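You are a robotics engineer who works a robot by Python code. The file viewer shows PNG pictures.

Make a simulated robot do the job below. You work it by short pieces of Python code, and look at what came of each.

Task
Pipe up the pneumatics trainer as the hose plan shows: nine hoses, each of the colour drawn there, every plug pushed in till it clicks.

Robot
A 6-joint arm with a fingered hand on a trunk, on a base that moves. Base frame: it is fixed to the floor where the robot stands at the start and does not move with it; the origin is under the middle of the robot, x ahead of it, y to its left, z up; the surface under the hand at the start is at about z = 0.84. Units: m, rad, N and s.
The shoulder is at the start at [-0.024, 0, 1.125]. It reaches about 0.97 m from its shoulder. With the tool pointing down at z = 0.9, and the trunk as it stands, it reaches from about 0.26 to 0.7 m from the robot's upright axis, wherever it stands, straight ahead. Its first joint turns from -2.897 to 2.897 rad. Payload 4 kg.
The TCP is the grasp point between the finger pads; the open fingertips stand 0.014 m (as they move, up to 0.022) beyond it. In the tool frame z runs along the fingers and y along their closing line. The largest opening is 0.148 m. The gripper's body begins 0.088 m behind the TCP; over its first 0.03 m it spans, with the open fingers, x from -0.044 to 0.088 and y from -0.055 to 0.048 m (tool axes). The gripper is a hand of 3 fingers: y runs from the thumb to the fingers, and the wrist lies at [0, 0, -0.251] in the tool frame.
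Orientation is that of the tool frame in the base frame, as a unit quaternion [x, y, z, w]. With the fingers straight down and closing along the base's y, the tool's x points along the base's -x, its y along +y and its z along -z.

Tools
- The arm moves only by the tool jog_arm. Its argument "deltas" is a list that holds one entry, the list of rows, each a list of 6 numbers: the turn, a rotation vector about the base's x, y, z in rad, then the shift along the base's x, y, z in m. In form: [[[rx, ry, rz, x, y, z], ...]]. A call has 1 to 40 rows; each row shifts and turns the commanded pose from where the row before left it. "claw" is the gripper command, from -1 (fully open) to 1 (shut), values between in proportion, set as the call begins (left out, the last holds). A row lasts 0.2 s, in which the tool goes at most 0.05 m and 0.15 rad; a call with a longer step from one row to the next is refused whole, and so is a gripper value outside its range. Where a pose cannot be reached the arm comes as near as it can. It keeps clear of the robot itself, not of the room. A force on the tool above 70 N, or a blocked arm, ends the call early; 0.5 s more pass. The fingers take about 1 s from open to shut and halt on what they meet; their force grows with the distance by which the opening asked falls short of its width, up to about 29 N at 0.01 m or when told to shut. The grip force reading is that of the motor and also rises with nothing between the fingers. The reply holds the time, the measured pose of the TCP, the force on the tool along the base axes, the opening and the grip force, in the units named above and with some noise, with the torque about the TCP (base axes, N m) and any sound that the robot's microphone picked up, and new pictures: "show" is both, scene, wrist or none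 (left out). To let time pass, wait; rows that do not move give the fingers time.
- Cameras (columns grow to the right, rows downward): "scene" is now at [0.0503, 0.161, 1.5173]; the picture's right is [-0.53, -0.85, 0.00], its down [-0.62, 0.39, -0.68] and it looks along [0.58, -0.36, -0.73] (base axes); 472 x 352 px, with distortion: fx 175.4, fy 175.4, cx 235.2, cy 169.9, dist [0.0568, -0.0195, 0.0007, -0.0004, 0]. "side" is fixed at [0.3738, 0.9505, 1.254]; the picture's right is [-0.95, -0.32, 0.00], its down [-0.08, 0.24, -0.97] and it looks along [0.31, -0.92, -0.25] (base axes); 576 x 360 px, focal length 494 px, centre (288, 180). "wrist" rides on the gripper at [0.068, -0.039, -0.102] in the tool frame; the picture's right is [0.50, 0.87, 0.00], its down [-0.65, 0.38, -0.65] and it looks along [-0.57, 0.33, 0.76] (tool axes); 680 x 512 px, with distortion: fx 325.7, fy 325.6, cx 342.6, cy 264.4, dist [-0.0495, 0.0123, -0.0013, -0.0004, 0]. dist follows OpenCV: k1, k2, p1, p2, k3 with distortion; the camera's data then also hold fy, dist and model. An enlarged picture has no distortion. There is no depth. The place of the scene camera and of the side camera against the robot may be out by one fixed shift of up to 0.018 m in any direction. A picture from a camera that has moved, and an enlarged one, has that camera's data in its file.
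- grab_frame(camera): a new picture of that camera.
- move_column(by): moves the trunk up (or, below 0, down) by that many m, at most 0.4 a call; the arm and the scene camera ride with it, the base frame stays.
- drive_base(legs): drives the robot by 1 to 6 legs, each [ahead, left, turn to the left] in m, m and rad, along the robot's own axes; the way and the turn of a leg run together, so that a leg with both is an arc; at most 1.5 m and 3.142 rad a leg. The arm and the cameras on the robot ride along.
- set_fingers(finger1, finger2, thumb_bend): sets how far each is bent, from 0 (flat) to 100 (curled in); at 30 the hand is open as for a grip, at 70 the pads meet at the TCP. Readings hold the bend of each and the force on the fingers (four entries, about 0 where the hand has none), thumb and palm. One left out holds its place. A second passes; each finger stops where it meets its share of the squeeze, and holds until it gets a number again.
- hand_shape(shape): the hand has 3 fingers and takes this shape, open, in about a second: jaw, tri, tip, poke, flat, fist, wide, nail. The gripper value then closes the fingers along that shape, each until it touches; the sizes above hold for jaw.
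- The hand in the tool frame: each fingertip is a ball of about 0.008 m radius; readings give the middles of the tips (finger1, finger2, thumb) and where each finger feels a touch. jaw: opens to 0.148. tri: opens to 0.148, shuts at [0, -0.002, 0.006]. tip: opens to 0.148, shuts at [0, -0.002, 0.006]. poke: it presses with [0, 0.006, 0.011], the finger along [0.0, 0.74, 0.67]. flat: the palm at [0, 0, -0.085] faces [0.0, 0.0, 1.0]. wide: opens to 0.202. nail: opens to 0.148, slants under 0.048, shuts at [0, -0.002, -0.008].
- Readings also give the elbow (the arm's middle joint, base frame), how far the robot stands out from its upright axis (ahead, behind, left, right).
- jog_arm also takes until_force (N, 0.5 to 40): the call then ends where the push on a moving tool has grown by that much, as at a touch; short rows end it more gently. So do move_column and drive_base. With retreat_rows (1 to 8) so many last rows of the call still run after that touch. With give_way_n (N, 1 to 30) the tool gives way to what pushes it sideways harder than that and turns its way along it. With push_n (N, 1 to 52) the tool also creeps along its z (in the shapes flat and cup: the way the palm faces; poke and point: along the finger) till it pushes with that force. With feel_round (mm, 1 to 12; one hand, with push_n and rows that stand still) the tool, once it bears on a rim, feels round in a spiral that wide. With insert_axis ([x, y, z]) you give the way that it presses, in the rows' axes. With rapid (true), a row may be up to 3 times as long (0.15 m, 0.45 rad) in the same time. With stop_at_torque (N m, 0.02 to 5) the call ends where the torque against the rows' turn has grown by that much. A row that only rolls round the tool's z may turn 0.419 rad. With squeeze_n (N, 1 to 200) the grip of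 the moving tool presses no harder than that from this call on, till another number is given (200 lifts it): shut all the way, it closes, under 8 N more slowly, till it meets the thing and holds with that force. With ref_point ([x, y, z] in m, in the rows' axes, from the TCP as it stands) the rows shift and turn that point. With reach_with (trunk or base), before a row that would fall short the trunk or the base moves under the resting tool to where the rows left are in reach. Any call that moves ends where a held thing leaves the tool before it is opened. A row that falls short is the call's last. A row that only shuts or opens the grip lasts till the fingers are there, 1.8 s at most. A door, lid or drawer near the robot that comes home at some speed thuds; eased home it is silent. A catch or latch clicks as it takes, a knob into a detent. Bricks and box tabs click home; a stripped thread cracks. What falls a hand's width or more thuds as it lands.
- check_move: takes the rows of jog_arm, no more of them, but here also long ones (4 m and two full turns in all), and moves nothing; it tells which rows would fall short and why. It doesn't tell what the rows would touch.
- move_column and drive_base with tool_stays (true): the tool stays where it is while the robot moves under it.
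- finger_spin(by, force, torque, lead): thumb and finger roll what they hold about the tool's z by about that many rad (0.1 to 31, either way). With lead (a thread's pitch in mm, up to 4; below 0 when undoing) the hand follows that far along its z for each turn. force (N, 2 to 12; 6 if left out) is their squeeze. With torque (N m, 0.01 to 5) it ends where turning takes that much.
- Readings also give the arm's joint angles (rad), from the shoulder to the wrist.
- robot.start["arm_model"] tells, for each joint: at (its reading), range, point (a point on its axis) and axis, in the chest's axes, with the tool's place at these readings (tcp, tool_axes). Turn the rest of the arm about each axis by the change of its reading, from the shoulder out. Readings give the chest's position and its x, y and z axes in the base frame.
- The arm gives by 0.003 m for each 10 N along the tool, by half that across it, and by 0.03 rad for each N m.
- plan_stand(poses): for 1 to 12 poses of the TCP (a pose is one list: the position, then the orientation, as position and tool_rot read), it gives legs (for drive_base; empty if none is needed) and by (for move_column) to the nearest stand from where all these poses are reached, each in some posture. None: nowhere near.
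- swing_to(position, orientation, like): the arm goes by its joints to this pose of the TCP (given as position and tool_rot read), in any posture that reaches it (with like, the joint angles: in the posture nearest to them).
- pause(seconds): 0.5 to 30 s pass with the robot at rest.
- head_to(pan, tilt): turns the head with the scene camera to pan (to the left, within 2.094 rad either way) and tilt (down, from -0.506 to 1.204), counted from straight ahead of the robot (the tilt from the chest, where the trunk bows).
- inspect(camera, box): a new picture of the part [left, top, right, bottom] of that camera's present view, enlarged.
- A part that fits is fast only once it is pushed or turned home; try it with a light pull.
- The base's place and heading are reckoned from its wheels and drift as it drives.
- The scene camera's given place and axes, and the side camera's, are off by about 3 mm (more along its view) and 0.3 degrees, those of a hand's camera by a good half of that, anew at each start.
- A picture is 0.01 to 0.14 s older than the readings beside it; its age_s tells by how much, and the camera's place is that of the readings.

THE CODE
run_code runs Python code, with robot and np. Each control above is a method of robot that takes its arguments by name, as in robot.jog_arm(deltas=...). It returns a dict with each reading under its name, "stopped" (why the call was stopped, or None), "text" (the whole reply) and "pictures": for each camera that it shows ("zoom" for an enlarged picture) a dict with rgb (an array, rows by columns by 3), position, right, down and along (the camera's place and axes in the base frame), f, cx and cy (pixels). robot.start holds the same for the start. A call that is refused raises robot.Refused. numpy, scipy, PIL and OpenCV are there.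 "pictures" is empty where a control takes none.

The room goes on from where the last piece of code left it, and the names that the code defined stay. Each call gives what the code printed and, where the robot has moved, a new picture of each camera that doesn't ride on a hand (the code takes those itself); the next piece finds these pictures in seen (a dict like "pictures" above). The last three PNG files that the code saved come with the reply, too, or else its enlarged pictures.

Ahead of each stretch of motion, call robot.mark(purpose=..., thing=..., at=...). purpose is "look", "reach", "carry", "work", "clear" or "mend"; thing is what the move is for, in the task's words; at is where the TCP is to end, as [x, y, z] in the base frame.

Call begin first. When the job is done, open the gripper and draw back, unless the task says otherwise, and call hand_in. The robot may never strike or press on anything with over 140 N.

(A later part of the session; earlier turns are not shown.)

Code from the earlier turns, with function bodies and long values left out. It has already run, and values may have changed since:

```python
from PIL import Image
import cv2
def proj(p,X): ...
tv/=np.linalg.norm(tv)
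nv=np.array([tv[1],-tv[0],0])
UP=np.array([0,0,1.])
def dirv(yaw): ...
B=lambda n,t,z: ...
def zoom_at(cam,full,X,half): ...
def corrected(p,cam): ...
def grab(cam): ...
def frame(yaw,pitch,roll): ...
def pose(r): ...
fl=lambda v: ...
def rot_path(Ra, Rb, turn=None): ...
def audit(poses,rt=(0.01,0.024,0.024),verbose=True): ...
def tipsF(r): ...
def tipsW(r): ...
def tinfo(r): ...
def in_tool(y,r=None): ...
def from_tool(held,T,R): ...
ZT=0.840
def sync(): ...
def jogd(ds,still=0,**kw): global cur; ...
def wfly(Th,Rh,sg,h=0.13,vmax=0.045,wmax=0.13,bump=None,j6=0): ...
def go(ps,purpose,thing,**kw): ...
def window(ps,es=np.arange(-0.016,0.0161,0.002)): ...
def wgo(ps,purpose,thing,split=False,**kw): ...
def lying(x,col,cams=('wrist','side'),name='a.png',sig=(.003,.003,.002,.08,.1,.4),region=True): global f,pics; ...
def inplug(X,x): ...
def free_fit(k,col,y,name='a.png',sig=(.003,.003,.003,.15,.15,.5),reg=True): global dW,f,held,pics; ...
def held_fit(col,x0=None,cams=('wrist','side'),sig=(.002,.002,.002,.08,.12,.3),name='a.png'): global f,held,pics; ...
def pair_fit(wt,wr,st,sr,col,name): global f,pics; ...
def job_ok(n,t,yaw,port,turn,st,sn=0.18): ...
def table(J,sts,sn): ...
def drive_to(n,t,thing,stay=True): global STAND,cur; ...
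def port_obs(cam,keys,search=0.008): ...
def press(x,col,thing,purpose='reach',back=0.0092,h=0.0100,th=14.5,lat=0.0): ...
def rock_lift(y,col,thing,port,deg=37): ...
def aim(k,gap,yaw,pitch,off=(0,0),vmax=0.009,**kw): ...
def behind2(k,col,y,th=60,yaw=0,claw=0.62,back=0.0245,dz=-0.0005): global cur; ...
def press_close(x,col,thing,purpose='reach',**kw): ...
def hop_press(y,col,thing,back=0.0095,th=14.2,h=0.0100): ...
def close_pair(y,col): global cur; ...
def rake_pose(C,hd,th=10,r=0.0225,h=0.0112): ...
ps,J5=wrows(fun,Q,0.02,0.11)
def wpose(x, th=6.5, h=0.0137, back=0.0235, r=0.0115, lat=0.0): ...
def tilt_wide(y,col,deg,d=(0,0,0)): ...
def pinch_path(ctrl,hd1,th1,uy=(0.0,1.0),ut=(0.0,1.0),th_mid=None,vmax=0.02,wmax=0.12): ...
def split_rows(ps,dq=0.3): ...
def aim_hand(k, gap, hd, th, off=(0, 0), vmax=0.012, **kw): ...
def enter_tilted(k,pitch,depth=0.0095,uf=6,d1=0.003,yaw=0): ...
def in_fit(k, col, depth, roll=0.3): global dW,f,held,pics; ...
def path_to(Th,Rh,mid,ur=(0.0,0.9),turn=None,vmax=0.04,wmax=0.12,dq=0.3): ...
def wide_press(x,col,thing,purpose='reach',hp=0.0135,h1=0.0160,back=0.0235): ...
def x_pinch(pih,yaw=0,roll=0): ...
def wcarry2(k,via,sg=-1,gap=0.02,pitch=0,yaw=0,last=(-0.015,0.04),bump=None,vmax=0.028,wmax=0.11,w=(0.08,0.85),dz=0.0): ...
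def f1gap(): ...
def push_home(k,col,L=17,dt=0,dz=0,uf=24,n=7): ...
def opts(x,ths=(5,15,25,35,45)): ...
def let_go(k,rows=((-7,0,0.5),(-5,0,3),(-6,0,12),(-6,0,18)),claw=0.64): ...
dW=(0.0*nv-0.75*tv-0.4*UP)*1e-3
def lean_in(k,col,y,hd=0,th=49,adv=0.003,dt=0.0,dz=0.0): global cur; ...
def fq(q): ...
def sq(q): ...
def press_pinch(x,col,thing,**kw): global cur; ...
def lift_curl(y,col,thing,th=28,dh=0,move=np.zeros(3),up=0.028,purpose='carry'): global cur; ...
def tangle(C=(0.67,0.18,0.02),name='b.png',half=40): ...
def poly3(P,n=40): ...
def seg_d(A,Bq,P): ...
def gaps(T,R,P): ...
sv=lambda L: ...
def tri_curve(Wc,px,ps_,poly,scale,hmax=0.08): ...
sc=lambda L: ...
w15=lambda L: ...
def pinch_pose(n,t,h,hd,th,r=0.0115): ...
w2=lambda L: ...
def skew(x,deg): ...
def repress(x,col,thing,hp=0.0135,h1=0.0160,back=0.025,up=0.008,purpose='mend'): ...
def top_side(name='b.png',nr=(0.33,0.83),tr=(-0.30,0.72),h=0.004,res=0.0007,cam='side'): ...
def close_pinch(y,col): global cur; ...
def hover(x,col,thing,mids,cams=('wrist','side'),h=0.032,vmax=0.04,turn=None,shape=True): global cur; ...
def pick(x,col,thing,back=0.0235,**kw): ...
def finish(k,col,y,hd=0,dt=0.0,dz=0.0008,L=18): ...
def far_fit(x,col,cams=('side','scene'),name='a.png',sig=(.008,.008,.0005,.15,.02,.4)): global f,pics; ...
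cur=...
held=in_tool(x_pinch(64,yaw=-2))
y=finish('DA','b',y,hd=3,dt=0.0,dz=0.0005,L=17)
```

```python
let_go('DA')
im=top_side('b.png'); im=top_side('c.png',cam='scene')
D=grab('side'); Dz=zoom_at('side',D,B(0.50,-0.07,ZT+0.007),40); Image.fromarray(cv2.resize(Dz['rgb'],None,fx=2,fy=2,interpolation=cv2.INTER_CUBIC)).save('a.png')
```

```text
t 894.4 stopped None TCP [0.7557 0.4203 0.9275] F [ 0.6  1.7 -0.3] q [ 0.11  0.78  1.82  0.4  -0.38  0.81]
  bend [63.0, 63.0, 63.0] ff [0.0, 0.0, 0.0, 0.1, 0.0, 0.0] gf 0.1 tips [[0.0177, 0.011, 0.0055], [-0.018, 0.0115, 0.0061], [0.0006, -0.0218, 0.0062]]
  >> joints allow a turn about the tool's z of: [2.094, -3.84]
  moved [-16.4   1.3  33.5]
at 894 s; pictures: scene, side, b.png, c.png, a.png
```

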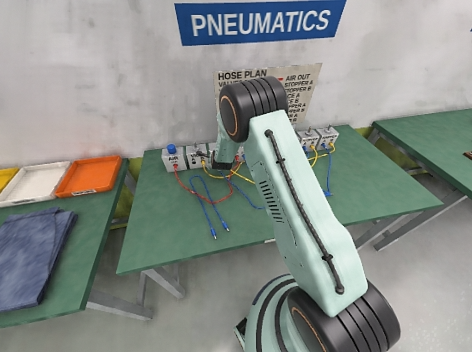

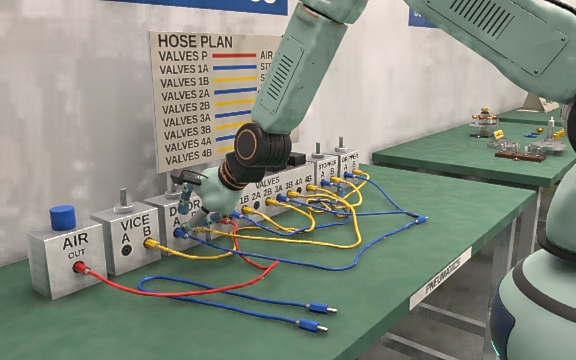

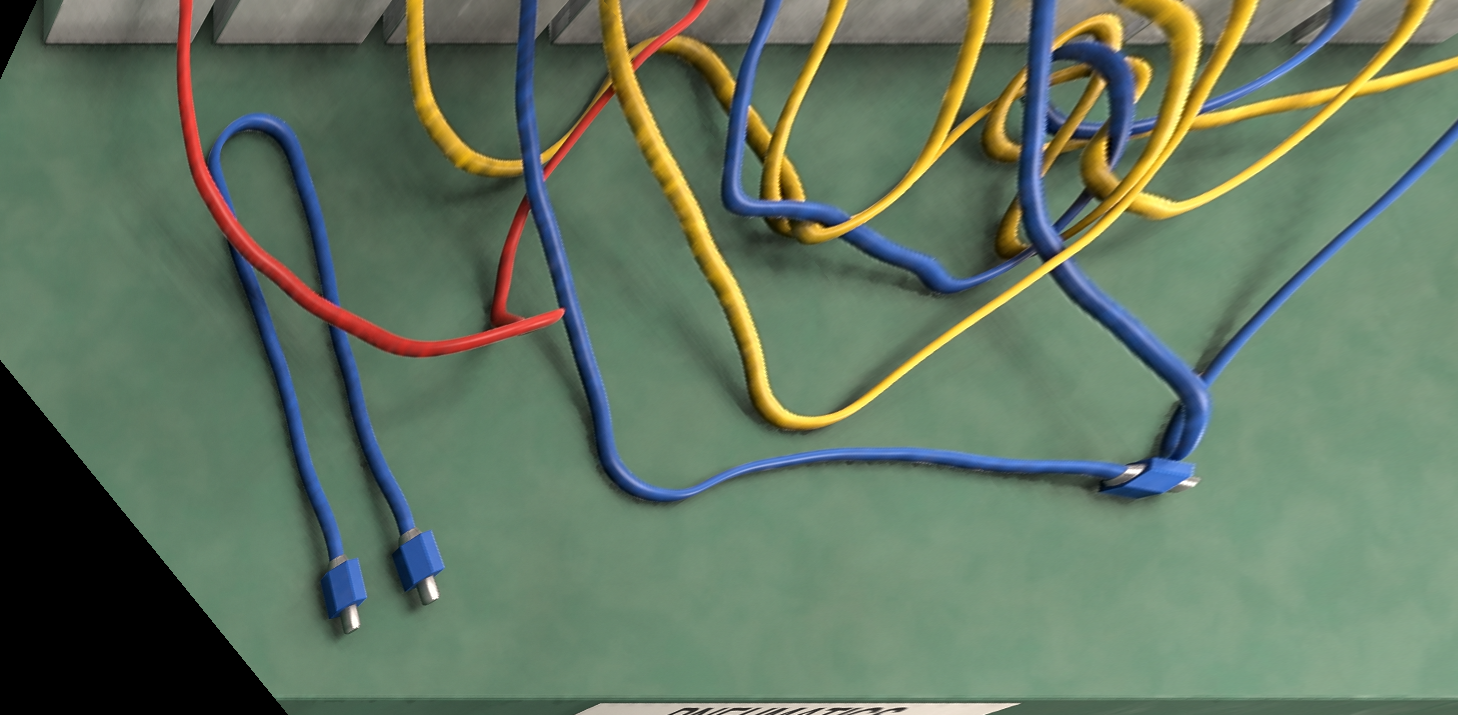

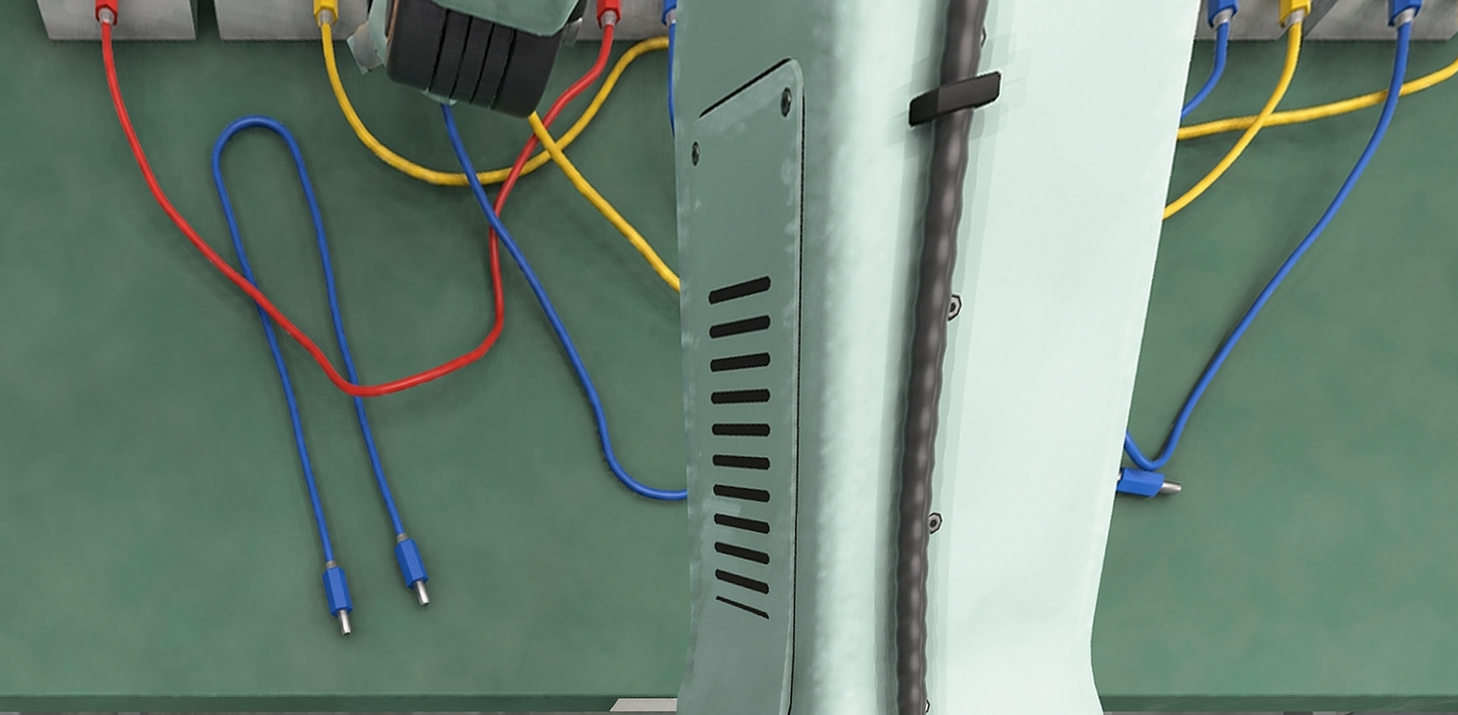

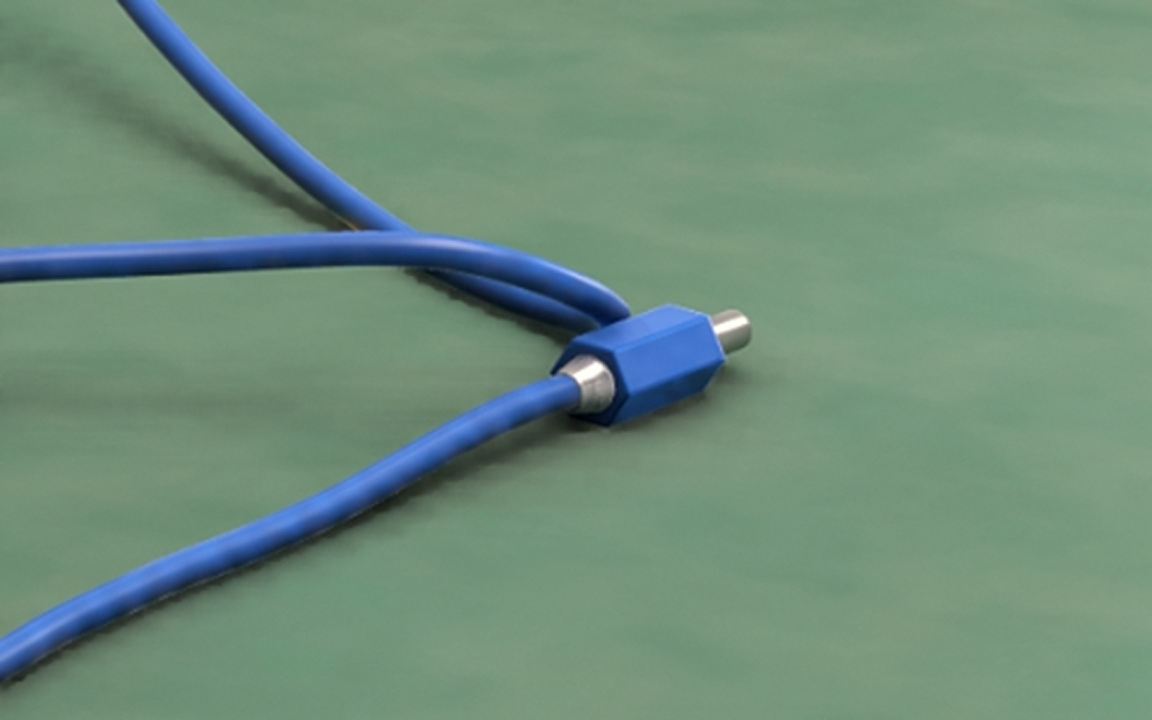

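```python
x=far_fit(np.r_[B(0.492,-0.075,ZT+0.007),np.radians(-99),0,0],'b',sig=(.003,.004,.0005,.06,.02,.4),name='b.png')
Th,Rh=wpose(x,th=5,h=0.0137+0.036)
ps=wfly(Th,Rh,+1,h=0.16,vmax=0.045,wmax=0.13); print(J5.round(2),f1gap())
n_,e_=window(ps,np.arange(-0.044,0.0441,0.004)); print([round(float(p[0][2]-ZT),3) for p in ps])
if n_>=4 and abs(np.degrees(x[3])+99)<12:
    robot.mark(purpose='reach',thing='blue hose plug for 4A',at=fl(Th))
    cur=robot.set_fingers(finger1=52,finger2=64,thumb_bend=64); sync()
    if wgo(ps,'reach','blue hose plug for 4A'):
        print(tipsF(cur).round(1).tolist()); x=lying(x,'b',cams=('wrist',),sig=(.003,.003,.0005,.05,.02,.2))
        Image.fromarray(grab('wrist')['rgb']).save('c.png')
```

```text
plug [ 0.4914 -0.0726  0.8472] [-98.8  -0.7   2.2] [68, 84] 0.31
q [ 0.1   0.78  1.82  0.41 -0.38  0.8 ] -> [ 1.02  0.75  1.74 -0.03  0.57  2.14] margin [0.47 3.  ] rows 20 clear [0.07  0.038]
[-0.38 -0.34 -0.3  -0.26 -0.21 -0.14 -0.06  0.03  0.12  0.19  0.24  0.28  0.31  0.35  0.39  0.44  0.5   0.55  0.57  0.57] [np.float64(18.9), np.float64(19.5)]
........####...........
[0.098, 0.112, 0.122, 0.128, 0.133, 0.136, 0.137, 0.138, 0.139, 0.138, 0.137, 0.134, 0.131, 0.126, 0.12, 0.113, 0.102, 0.087, 0.067, 0.056]
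........####...........
t 900.2 stopped None TCP [ 0.4936 -0.0556  0.8934] F [ 0.7 -1.   0.2] q [ 1.02  0.75  1.74 -0.03  0.56  2.13]
  bend [52.0, 64.0, 64.0] ff [0.0, 0.1, 0.0, 0.1, 0.0, 0.0] gf 0.1 tips [[0.0365, 0.0213, 0.0061], [-0.0162, 0.0097, 0.0064], [-0.0007, -0.0185, 0.0056]]
  >> joints allow a turn about the tool's z of: [0.873, -5.061]
  miss mm [-0.7 -1.  -2.8] mrad [-3.7 -3.8  4.7]
[[42.3, -0.2, 6.1], [-9.2, -16.5, 6.4], [-9.9, 15.7, 5.6]]
plug [ 0.4924 -0.0729  0.8465] [-100.1   -0.8    1.9] [146] 0.31
[[25.1, -0.3, 45.0], [-25.6, -18.0, 40.0], [-27.2, 14.1, 40.9]] [51.4 46.5 47.4]
at 900 s; pictures: scene, side, b.png, a.png, c.png
```

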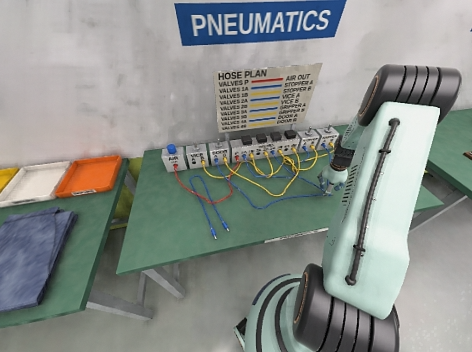

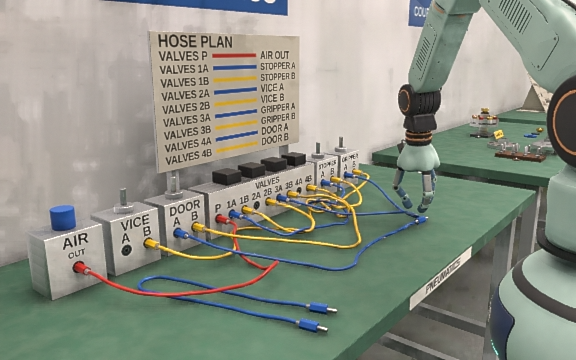

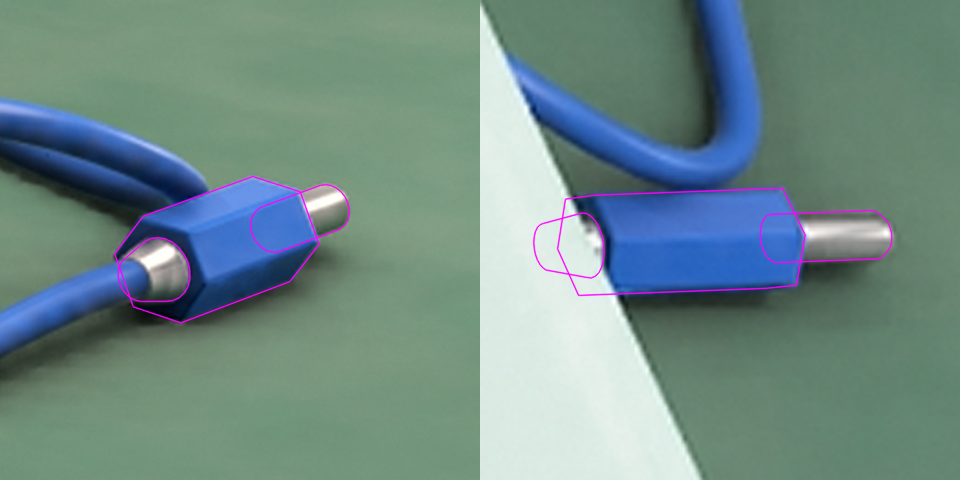

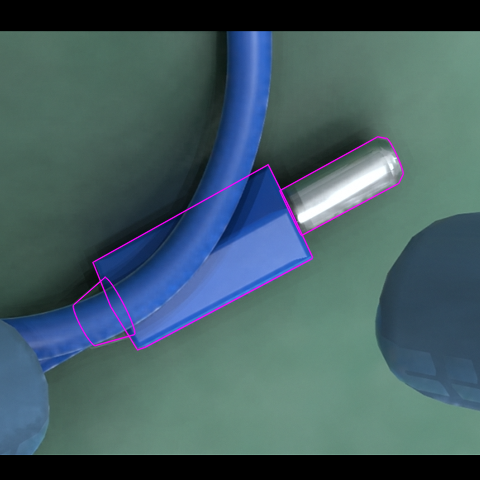

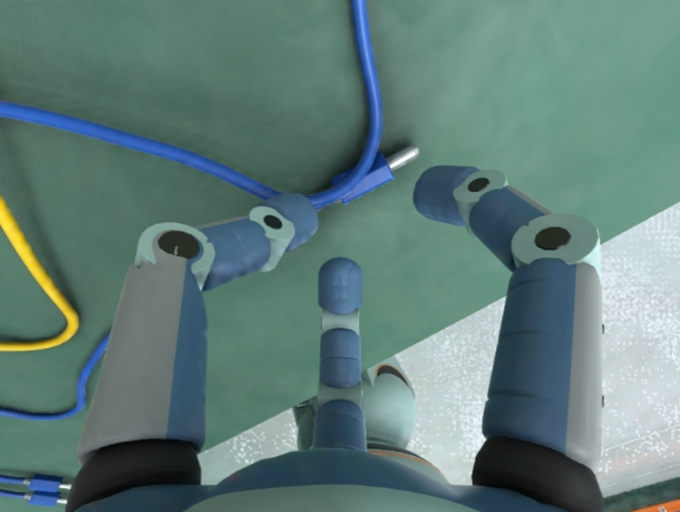

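```python
Wc=grab('wrist'); Dzc=corrected(Dz,'side')
P=tri_curve(Wc,[(368,168),(350,186),(325,199),(270,192),(250,183),(200,165),(150,148),(80,126)],Dzc,[(0,265),(200,255),(380,247),(480,255),(560,278),(610,303),(622,320)],2); print(P)
P3=poly3(P[:,:3])
for sk in (0,5,10):
    xs=skew(x,sk); Tg,Rg=wpose(xs,th=3,h=0.0135); print(sk,gaps(Tg,Rg,P3).round(1),[inplug(Tg+Rg@np.array(t),x).tolist() for t in cur['fingertips']])
print([inplug(p,x).tolist() for p in P3[::6]])
```

```text
[[ 0.4978 -0.0789  0.0125  0.0721]
 [ 0.4993 -0.0683  0.02    0.601 ]
 [ 0.504  -0.0568  0.0255  0.3684]
 [ 0.5236 -0.0423  0.0295  0.4161]
 [ 0.5317 -0.0385  0.0285  0.0999]
 [ 0.55   -0.0281  0.0265  0.3257]
 [ 0.5673 -0.0178  0.0245  0.8196]
 [ 0.5888 -0.0069  0.027  30.5975]]
0 [  9.7  26.4  17.9  29.6 -11.4 -12. ] [[24.4, -0.2, 15.9], [-26.9, -16.5, 12.9], [-27.6, 15.7, 13.7]]
5 [  9.6  26.2  21.2  33.1 -10.2 -10.8] [[24.5, -0.1, 15.9], [-25.3, -20.8, 12.9], [-28.8, 11.2, 13.7]]
10 [ 9.5 25.9 24.3 36.7 -5.6 -5.9] [[24.5, 0.1, 15.9], [-23.3, -24.9, 12.9], [-29.6, 6.6, 13.7]]
[[5.0, 6.3, 12.5], [-6.6, 6.2, 20.4], [-20.6, 11.1, 26.1], [-36.7, 27.0, 29.3], [-44.8, 37.6, 27.9], [-59.2, 54.7, 25.7], [-74.0, 72.9, 25.7]]
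at 900 s; pictures: none, as the robot has not moved
```

```python
w=tipsF(cur); hp,h1=0.0135,0.0160; th=np.degrees(np.arcsin((h1-hp+(w[0,2]-6)*1e-3)/((w[0,0]+5.75)*1e-3)))
Tg,Rg=wpose(x,th=th,h=hp,back=0.024,lat=0.0002); a=dirv(x[3]); l=np.cross(UP,a); Ta,Ra=pose(cur); rp=rot_path(Ra,Rg)
offs=[(-4,-8,29),(-6,-12,21),(-6,-11.5,14),(-4,-7.5,9.5),(-1.5,-3,6.5),(0,0,4.5),(0,0,2),(0,0,0)]
ps=[(Tg+(o[0]*a+o[1]*l+o[2]*UP)*1e-3,rp(min(1,(i+1)/2))) for i,o in enumerate(offs)]
print([gaps(*p,P3).round(0).tolist()[4:] for p in ps]); audit(ps,(0.042,0.019,0.019))
if go(ps,'reach','blue hose plug for 4A'):
    tinfo(cur); x1=x.copy(); x1[4]=-0.21; x1[2]=ZT+0.0098; y=lying(x1,'b',cams=('wrist',),sig=(.002,.002,.0005,.05,.04,.2))
    y2=held_fit('b',x0=y,cams=('wrist',),sig=(.001,.001,.003,.03,.05,.2),name='b.png')
    Image.fromarray(grab('wrist')['rgb']).save('c.png')
```

```text
[[4.0, 13.0], [2.0, 7.0], [-1.0, 1.0], [-7.0, -5.0], [-12.0, -9.0], [-13.0, -11.0], [-13.0, -12.0], [-12.0, -12.0]]
audit {'n': 8.0, 'err': 0.0, 'lim': 0.796, 'j5': 0.534, 'dq': 0.027, 'box': 0.219, 'table': 0.002} q_end [1.03 0.83 1.71 0.03 0.54 2.1 ]
t 902.2 stopped None TCP [ 0.4969 -0.0546  0.8619] F [-0.6  0.2  1.3] q [1.02 0.82 1.71 0.02 0.54 2.12]
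  bend [52.0, 64.0, 64.0] ff [1.5, 0.1, 0.0, 0.0, 0.0, 0.0] gf 0.7 tips [[0.0365, 0.0213, 0.0061], [-0.0162, 0.0097, 0.0064], [-0.0007, -0.0185, 0.0056]]
  >> touch: [[0.0365, 0.022, 0.0155], -, -]
  >> joints allow a turn about the tool's z of: [0.873, -5.061]
  miss mm [1.  0.  2.1] mrad [-4.3 -0.8 -4.5]
  touch f1 [42.6 -0.8 15.5] h 9.8
plug [ 0.4912 -0.0722  0.8481] [-100.1   -4.8   -2.2] [115] 0.24
[[23.0, 1.0, 11.1], [-28.5, -15.0, 7.7], [-29.0, 17.2, 8.5]] [19.2 15.8 16.5]
plug [ 0.492  -0.0721  0.8475] [-101.7   -6.7  -28. ] [103] 0.36
tips [[21.7, 0.9, 14.4], [-28.5, -16.6, 5.0], [-30.1, 15.5, 5.6]] pitch in hand 79.8 yaw -1.3
at 902 s; pictures: scene, side, a.png, b.png, c.png
```

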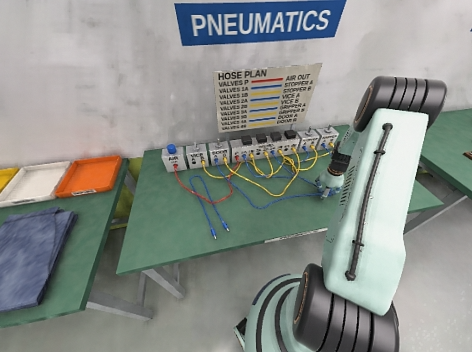

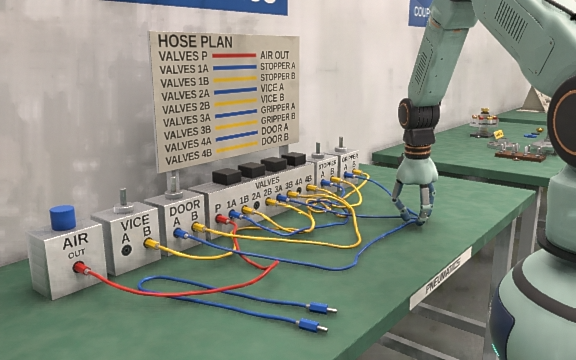

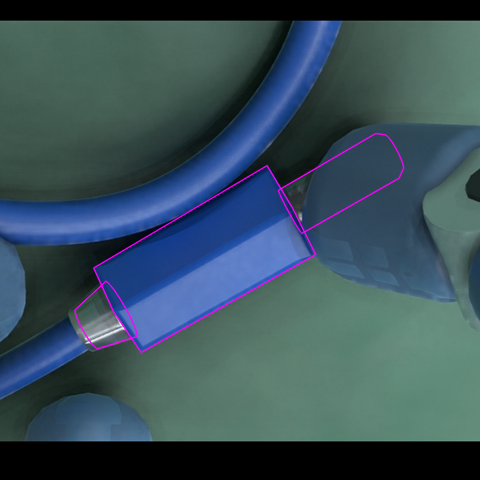

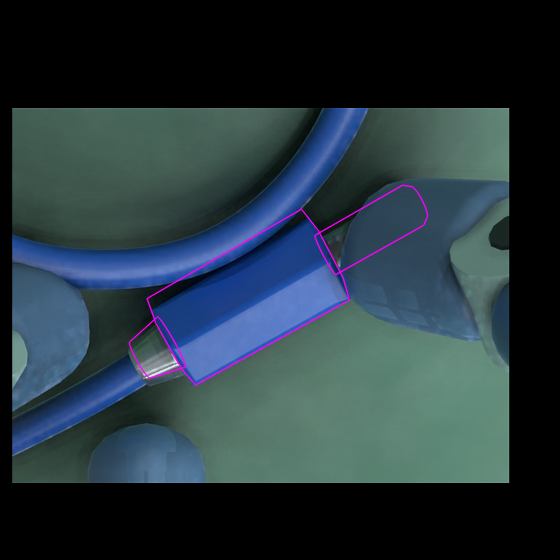

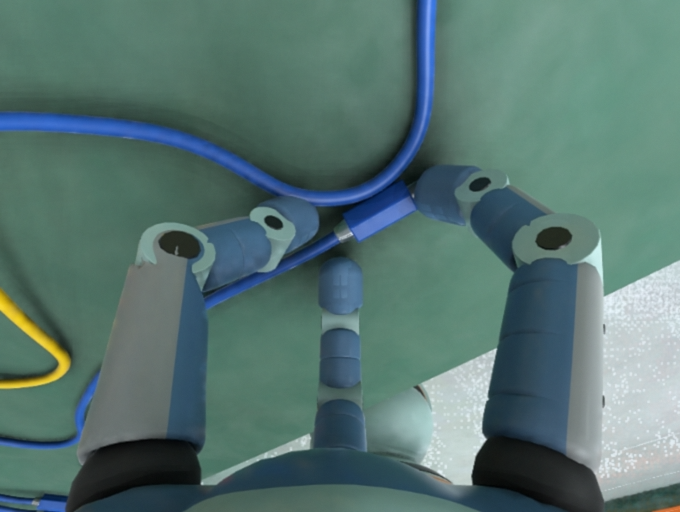

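```python
robot.mark(purpose='reach',thing='blue hose plug for 4A',at=fl(pose(cur)[0]-0.002*UP))
jogd([(0,0,-1.2),(0,0,-1.0)])
x1=y.copy(); x1[4]=-0.2; x1[2]=ZT+0.0098; y=lying(x1,'b',cams=('wrist',),sig=(.001,.001,.0005,.03,.04,.1),region=False)
F=frame(y[3],y[4],0); print('pitched',np.array([F.T@(t-y[:3])*1e3 for t in tipsW(cur)]).round(1).tolist())
```

```text
t 902.9 stopped None TCP [ 0.4958 -0.0553  0.8611] F [-0.4 -2.   3.6] q [1.02 0.83 1.71 0.01 0.54 2.12]
  bend [52.0, 64.0, 64.0] ff [2.5, 0.0, 0.0, 0.0, 0.1, 0.2] gf 1.5 tips [[0.0351, 0.0206, 0.0063], [-0.0162, 0.0097, 0.0064], [-0.0007, -0.0185, 0.0056]]
  >> touch: [[0.0338, 0.0207, 0.0141], -, -]
  >> joints allow a turn about the tool's z of: [0.873, -5.061]
  touch f1 [39.6 -1.  14.1] h 9.6
  moved [ 0.2 -1.6 -0.8]
plug [ 0.4914 -0.0728  0.8502] [-100.3  -12.4   -3.2] [116] 0.2
[[22.3, 1.0, 7.9], [-27.4, -15.2, 4.7], [-28.2, 17.0, 5.5]] [18.1 14.9 15.7]
pitched [[20.1, 1.0, 12.5], [-27.8, -15.2, -1.3], [-28.7, 17.0, -0.7]]
at 904 s; pictures: scene, side, a.png
```

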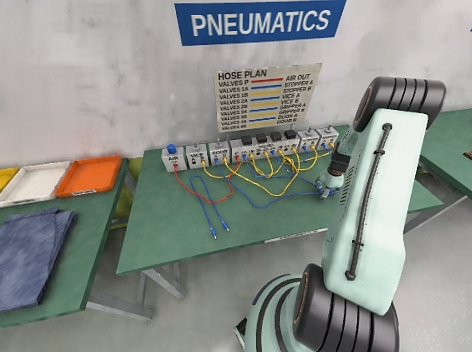

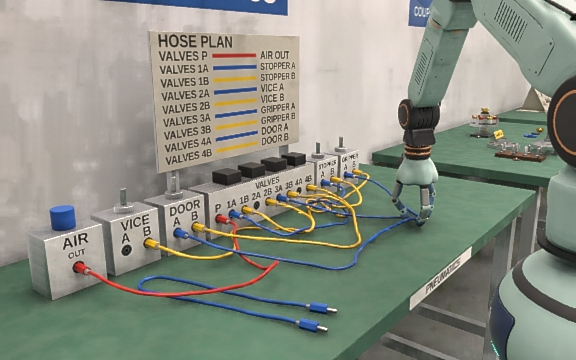

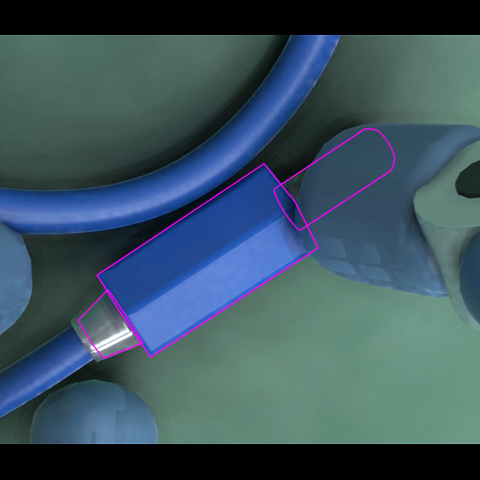

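```python
y,sep=close_pinch(y,'b')
C=B(0.72,0.015,ZT+0.035)
Sz=corrected(zoom_at('scene',grab('scene'),C,26),'scene'); Dz2=corrected(zoom_at('side',grab('side'),C,45),'side')
def grid(p,s):
    im=cv2.resize(p['rgb'],None,fx=s,fy=s,interpolation=cv2.INTER_CUBIC); return im
ia=grid(Sz,2.5); ib=grid(Dz2,2)
for im,p,s in ((ia,Sz,2.5),(ib,Dz2,2)):
    for n in (0.805,0.775,0.75,0.72,0.69,0.66):
        uv=proj(p,B(n,0.008,0.885)[None])[0]*s; cv2.circle(im,(int(uv[0]),int(uv[1])),4,(255,0,255),-1)
Image.fromarray(ia).save('a.png'); Image.fromarray(ib).save('c.png')
```

```text
t 905.5 stopped None TCP [ 0.4965 -0.0529  0.8604] F [1.3 1.1 3.7] q [1.02 0.83 1.71 0.02 0.54 2.12]
  bend [53.0, 67.0, 69.0] ff [2.5, 0.0, 0.0, 0.1, 0.1, 0.0] gf 1.2 tips [[0.0358, 0.0199, 0.006], [-0.0097, 0.0061, 0.0068], [0.0001, -0.0108, 0.0069]]
  >> mean force: [-0.08, 0.08, 2.79]
  >> touch: [[0.0337, 0.0209, 0.0138], -, -]
[[41.0, 0.7, 6.0], [-5.4, -10.1, 6.8], [-5.3, 9.4, 6.9]] sep 19.5
plug [ 0.4924 -0.0715  0.8495] [-101.7  -12.2  -20. ] [98] 0.39
tips [[20.7, 1.7, 13.2], [-23.4, -10.2, -0.0], [-23.8, 9.3, -0.2]] pitch in hand 74.3 yaw -1.3
at 906 s; pictures: scene, side, b.png, a.png, c.png
```

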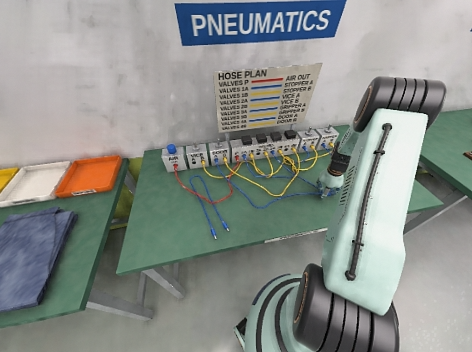

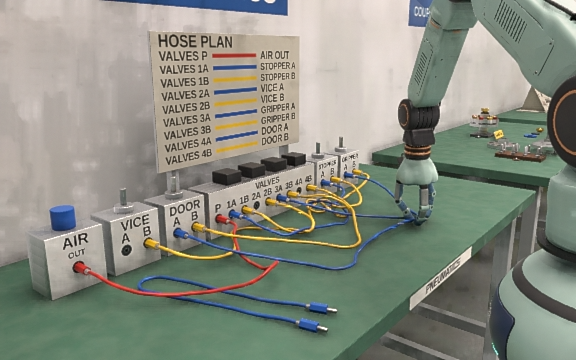

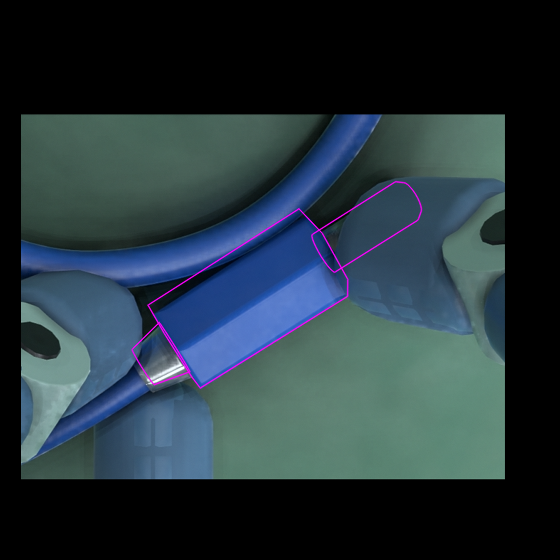

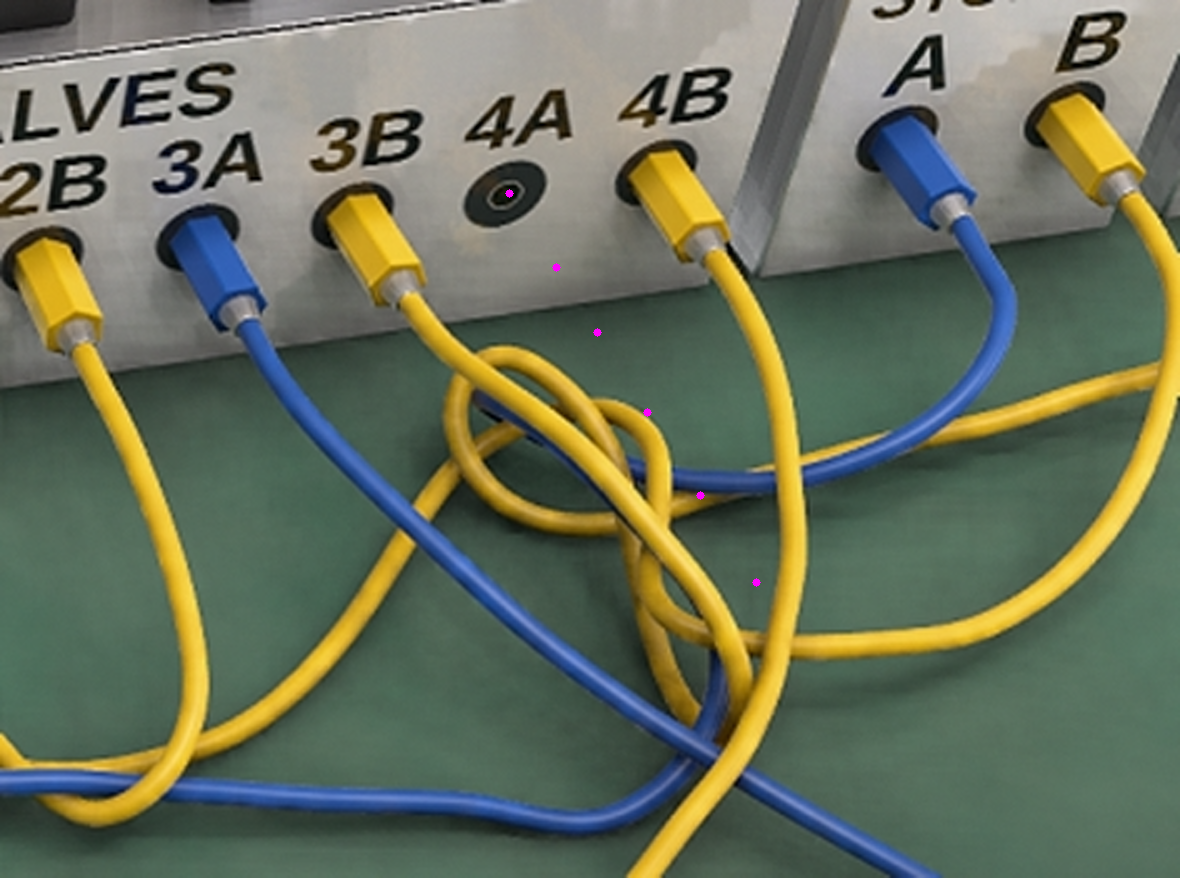

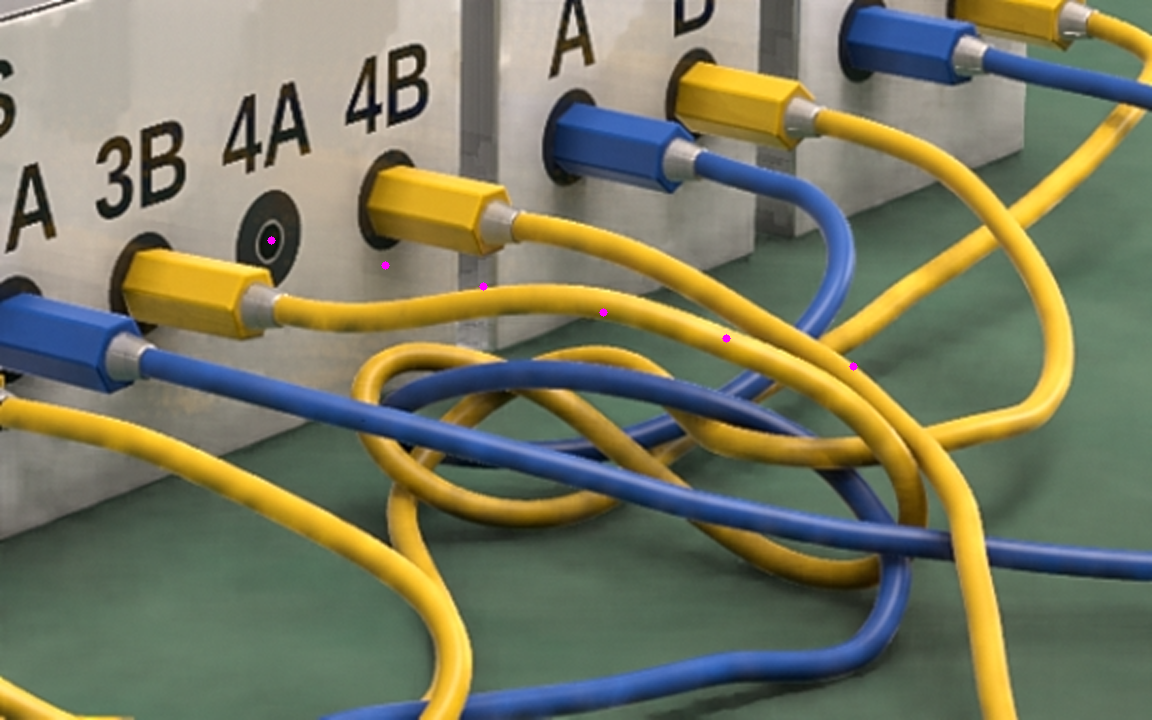

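```python
def tri2(px,poly):
    return tri_curve(Sz,np.array(px,float)/2.5,Dz2,poly,2,hmax=0.09)
Y4a=tri2([(410,300),(455,355),(520,400),(590,455),(650,525),(705,595),(738,660),(740,700)],[(280,310),(360,318),(450,307),(540,296),(620,305),(700,332),(790,375),(860,415),(905,465),(913,510)]); print('Y4',Y4a)
Y1a=tri2([(718,260),(760,330),(785,420),(793,520),(785,620),(770,700),(730,770),(680,835)],[(518,227),(600,242),(680,275),(760,320),(850,370),(915,430),(960,490),(975,580),(997,710)]); print('Y1',Y1a)
Y2a=tri2([(610,408),(645,425),(660,470),(655,530),(652,590),(680,625),(760,642),(900,640)],[(545,358),(590,353),(640,365),(680,410),(720,443),(800,455),(880,447),(1020,418)]); print('Y2',Y2a)
Y4b=tri2([(455,400),(470,365),(510,355),(560,385),(600,430)],[(365,420),(370,375),(400,355),(450,353),(500,370),(560,405),(620,445)]); print('Y4 loop',Y4b)
```

```text
Y4 [[0.7705 0.0494 0.0455 0.4518]
 [0.7453 0.0486 0.049  0.3817]
 [0.7203 0.0436 0.0555 0.2031]
 [0.697  0.0363 0.0575 0.4628]
 [0.6773 0.0285 0.0515 0.4364]
 [0.6605 0.0202 0.043  0.2924]
 [0.6472 0.0155 0.0335 0.1553]
 [0.6417 0.0155 0.0255 0.2555]]
Y1 [[ 0.7693 -0.0335  0.045   0.2933]
 [ 0.7428 -0.0326  0.0445  0.4297]
 [ 0.7142 -0.0265  0.041   0.119 ]
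 [ 0.6835 -0.0145  0.0385  0.1413]
 [ 0.6558 -0.      0.035   0.245 ]
 [ 0.6367  0.0116  0.03    0.2562]
 [ 0.6213  0.0277  0.026   0.0746]
 [ 0.6082  0.0451  0.022   0.3996]]
Y2 [[ 0.7348  0.0084  0.033   2.0231]
 [ 0.7263  0.0032  0.034   0.1707]
 [ 0.7105  0.0064  0.034   0.1758]
 [ 0.6957  0.0132  0.029   0.3062]
 [ 0.6767  0.0226  0.029   0.3274]
 [ 0.6641  0.0213  0.0295  0.4268]
 [ 0.6558  0.0045  0.0285  0.3682]
 [ 0.6525 -0.0307  0.025   0.3092]]
Y4 loop [[0.7353 0.0516 0.0435 0.2459]
 [0.759  0.035  0.031  1.1574]
 [0.7594 0.0243 0.032  0.1274]
 [0.7468 0.0161 0.0315 0.372 ]
 [0.735  0.0092 0.0255 0.0957]]
at 906 s; pictures: none, as the robot has not moved
```

```python
y=lift_curl(y,'b','blue hose plug to 4A',th=22,dh=-2,up=0.04,move=-0.006*nv+0.004*tv)
Image.fromarray(grab('wrist')['rgb']).save('c.png')
```

```text
audit {'n': 6.0, 'err': 0.0, 'lim': 0.072, 'j5': 0.483, 'dq': 0.214, 'box': 0.219, 'table': 0.009} q_end [ 0.87  0.71  1.86 -0.67  0.52  2.93]
t 907.1 stopped None TCP [ 0.4896 -0.0483  0.9005] F [-0.5  0.1  0.3] q [ 0.88  0.71  1.86 -0.67  0.51  2.92]
  bend [53.0, 67.0, 70.0] ff [0.1, 0.0, 0.0, 0.0, 0.0, 0.1] gf 0.0 tips [[0.034, 0.0202, 0.0056], [-0.0097, 0.0061, 0.0068], [0.0001, -0.0108, 0.0069]]
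  >> joints allow a turn about the tool's z of: [0.0, -5.934]
  miss mm [-0.9 -1.  -2.2] mrad [ 3.3 -2.8  5. ]
t 908.4 stopped None TCP [ 0.4895 -0.0483  0.9   ] F [-1.   0.4 -0.6] q [ 0.88  0.71  1.86 -0.67  0.51  2.92]
  bend [56.0, 67.0, 70.0] ff [1.7, 0.0, 0.1, 0.0, 0.0, 0.0] gf 1.1 tips [[0.0274, 0.0161, 0.0079], [-0.0097, 0.0061, 0.0068], [0.0001, -0.0108, 0.0069]]
  >> mean force: [0.15, 0.26, -0.29]
  >> touch: [[0.0253, 0.0171, 0.0169], -, -]
[[31.8, -0.2, 7.9], [-5.4, -10.1, 6.8], [-5.3, 9.4, 6.9]]
plug [ 0.485  -0.069   0.8899] [-103.3   -4.4    2.5] [114] 0.29
tips [[9.7, 0.9, 16.5], [-24.1, -8.9, 1.1], [-24.0, 10.6, 1.0]] pitch in hand 63.8 yaw 0.1
at 908 s; pictures: scene, side, a.png, c.png
```

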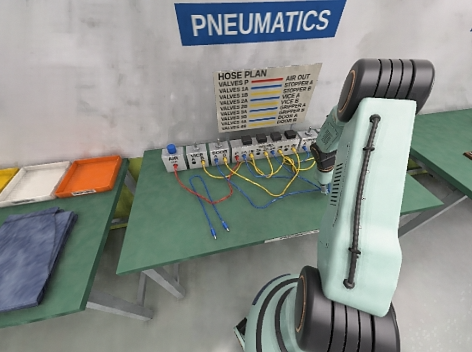

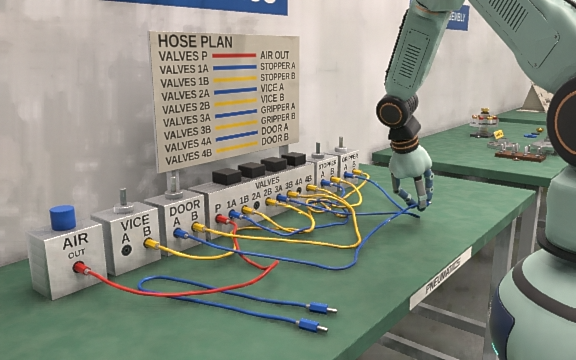

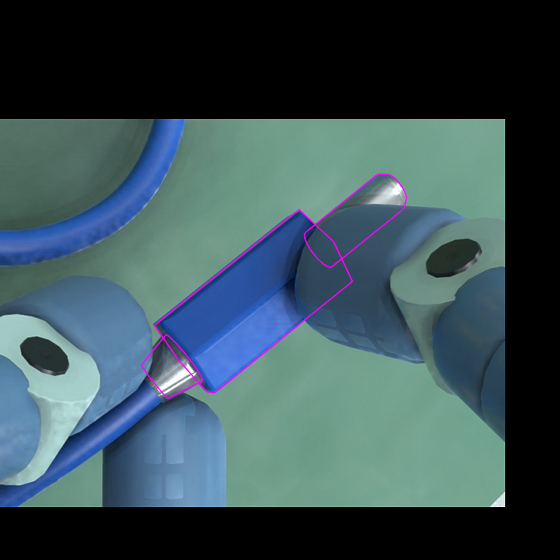

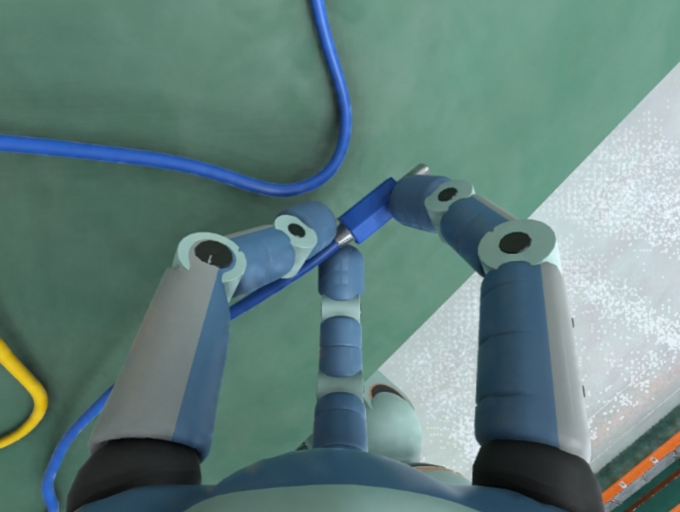

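```python
held=in_tool(x_pinch(63,yaw=0))
ps=wcarry2('4A',[(0.50,-0.09,0.96),(0.62,-0.08,0.985),(0.70,-0.04,0.95)],sg=1,pitch=11,yaw=3,gap=0.026,dz=0.024,last=(-0.02,0.012),vmax=0.02,wmax=0.10,w=(0.08,0.85))
print(J5.round(2))
OB3=np.vstack([poly3(p[:,:3]) for p in (Y4a,Y1a,Y2a,Y4b)])
print([round(float(gaps(*p,OB3).min())) for p in ps])
```

```text
q [ 0.88  0.71  1.85 -0.67  0.51  2.92] -> [ 0.89  0.9   1.54  1.42  0.4  -0.81] margin [0.08 6.  ] rows 24 clear [0.039 0.048]
   [ 0.489 -0.071  0.901] [-103.   -5.    1.] 0.229
   [ 0.529 -0.078  0.941] [-93.  -8.   3.] 0.209
   [ 0.572 -0.073  0.954] [-76. -12.   6.] 0.186
   [ 0.61  -0.064  0.957] [-59. -12.  10.] 0.17
   [ 0.644 -0.052  0.954] [-42.  -8.  13.] 0.145
   [ 0.676 -0.037  0.945] [-27.  -2.  13.] 0.112
   [ 0.705 -0.019  0.933] [-12.   5.   8.] 0.082
   [0.735 0.001 0.914] [ 2. 11.  0.] 0.053
   [0.75  0.008 0.903] [ 3. 11.  0.] 0.039
[0.51 0.51 0.51 0.5  0.5  0.49 0.48 0.48 0.47 0.47 0.46 0.45 0.45 0.44 0.44 0.43 0.43 0.42 0.41 0.41 0.4  0.4  0.4  0.4 ]
[98, 106, 112, 114, 114, 111, 107, 102, 98, 93, 87, 82, 76, 70, 64, 58, 51, 44, 36, 28, 18, 7, 0, -3]
at 908 s; pictures: none, as the robot has not moved
```

```python
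if go(split_rows(ps,0.3),'carry','blue hose plug to 4A'):
    print(tipsF(cur).round(1).tolist())
    Image.fromarray(grab('wrist')['rgb']).save('b.png'); tangle(C=(0.70,0.02,0.04),name='c.png',half=55)
    y=free_fit('4A','b',from_tool(held,*pose(cur))); print(dW*1e3)
```

```text
t 913.7 stopped None TCP [0.7264 0.0071 0.9062] F [ 0.2  0.3 -0.1] q [ 0.89  0.9   1.55  1.44  0.39 -0.82]
  bend [57.0, 67.0, 70.0] ff [2.5, 0.1, 0.0, 0.0, 0.0, 0.1] gf 1.7 tips [[0.0266, 0.0166, 0.008], [-0.0097, 0.0061, 0.0068], [0.0001, -0.0108, 0.0069]]
  >> touch: [[0.0268, 0.015, 0.0164], -, -]
  >> joints allow a turn about the tool's z of: [3.84, -2.094]
  miss mm [-1.2  0.3 -0.4] mrad [-3.7  0.5 -9.7]
[[31.3, -1.1, 8.0], [-5.4, -10.1, 6.8], [-5.3, 9.4, 6.9]]
  wrist reg [ 1.1  0.2 -1.1] [('3B', np.float64(11.09), 49), ('4A', np.float64(11.14), 72)]
   side reg [-0.  -0.  -0.1] 3
plug [0.7501 0.0067 0.902 ] [-0.  12.8 -3. ] [102, 65] 0.31
tip vs port [-25.6  -2.5  23.7]
tips [[10.5, 0.8, 14.7], [-22.8, -9.6, 0.2], [-23.6, 9.9, 0.2]]
[ 1.1403 -0.1897 -1.0886]
at 914 s; pictures: scene, side, b.png, c.png, a.png
```

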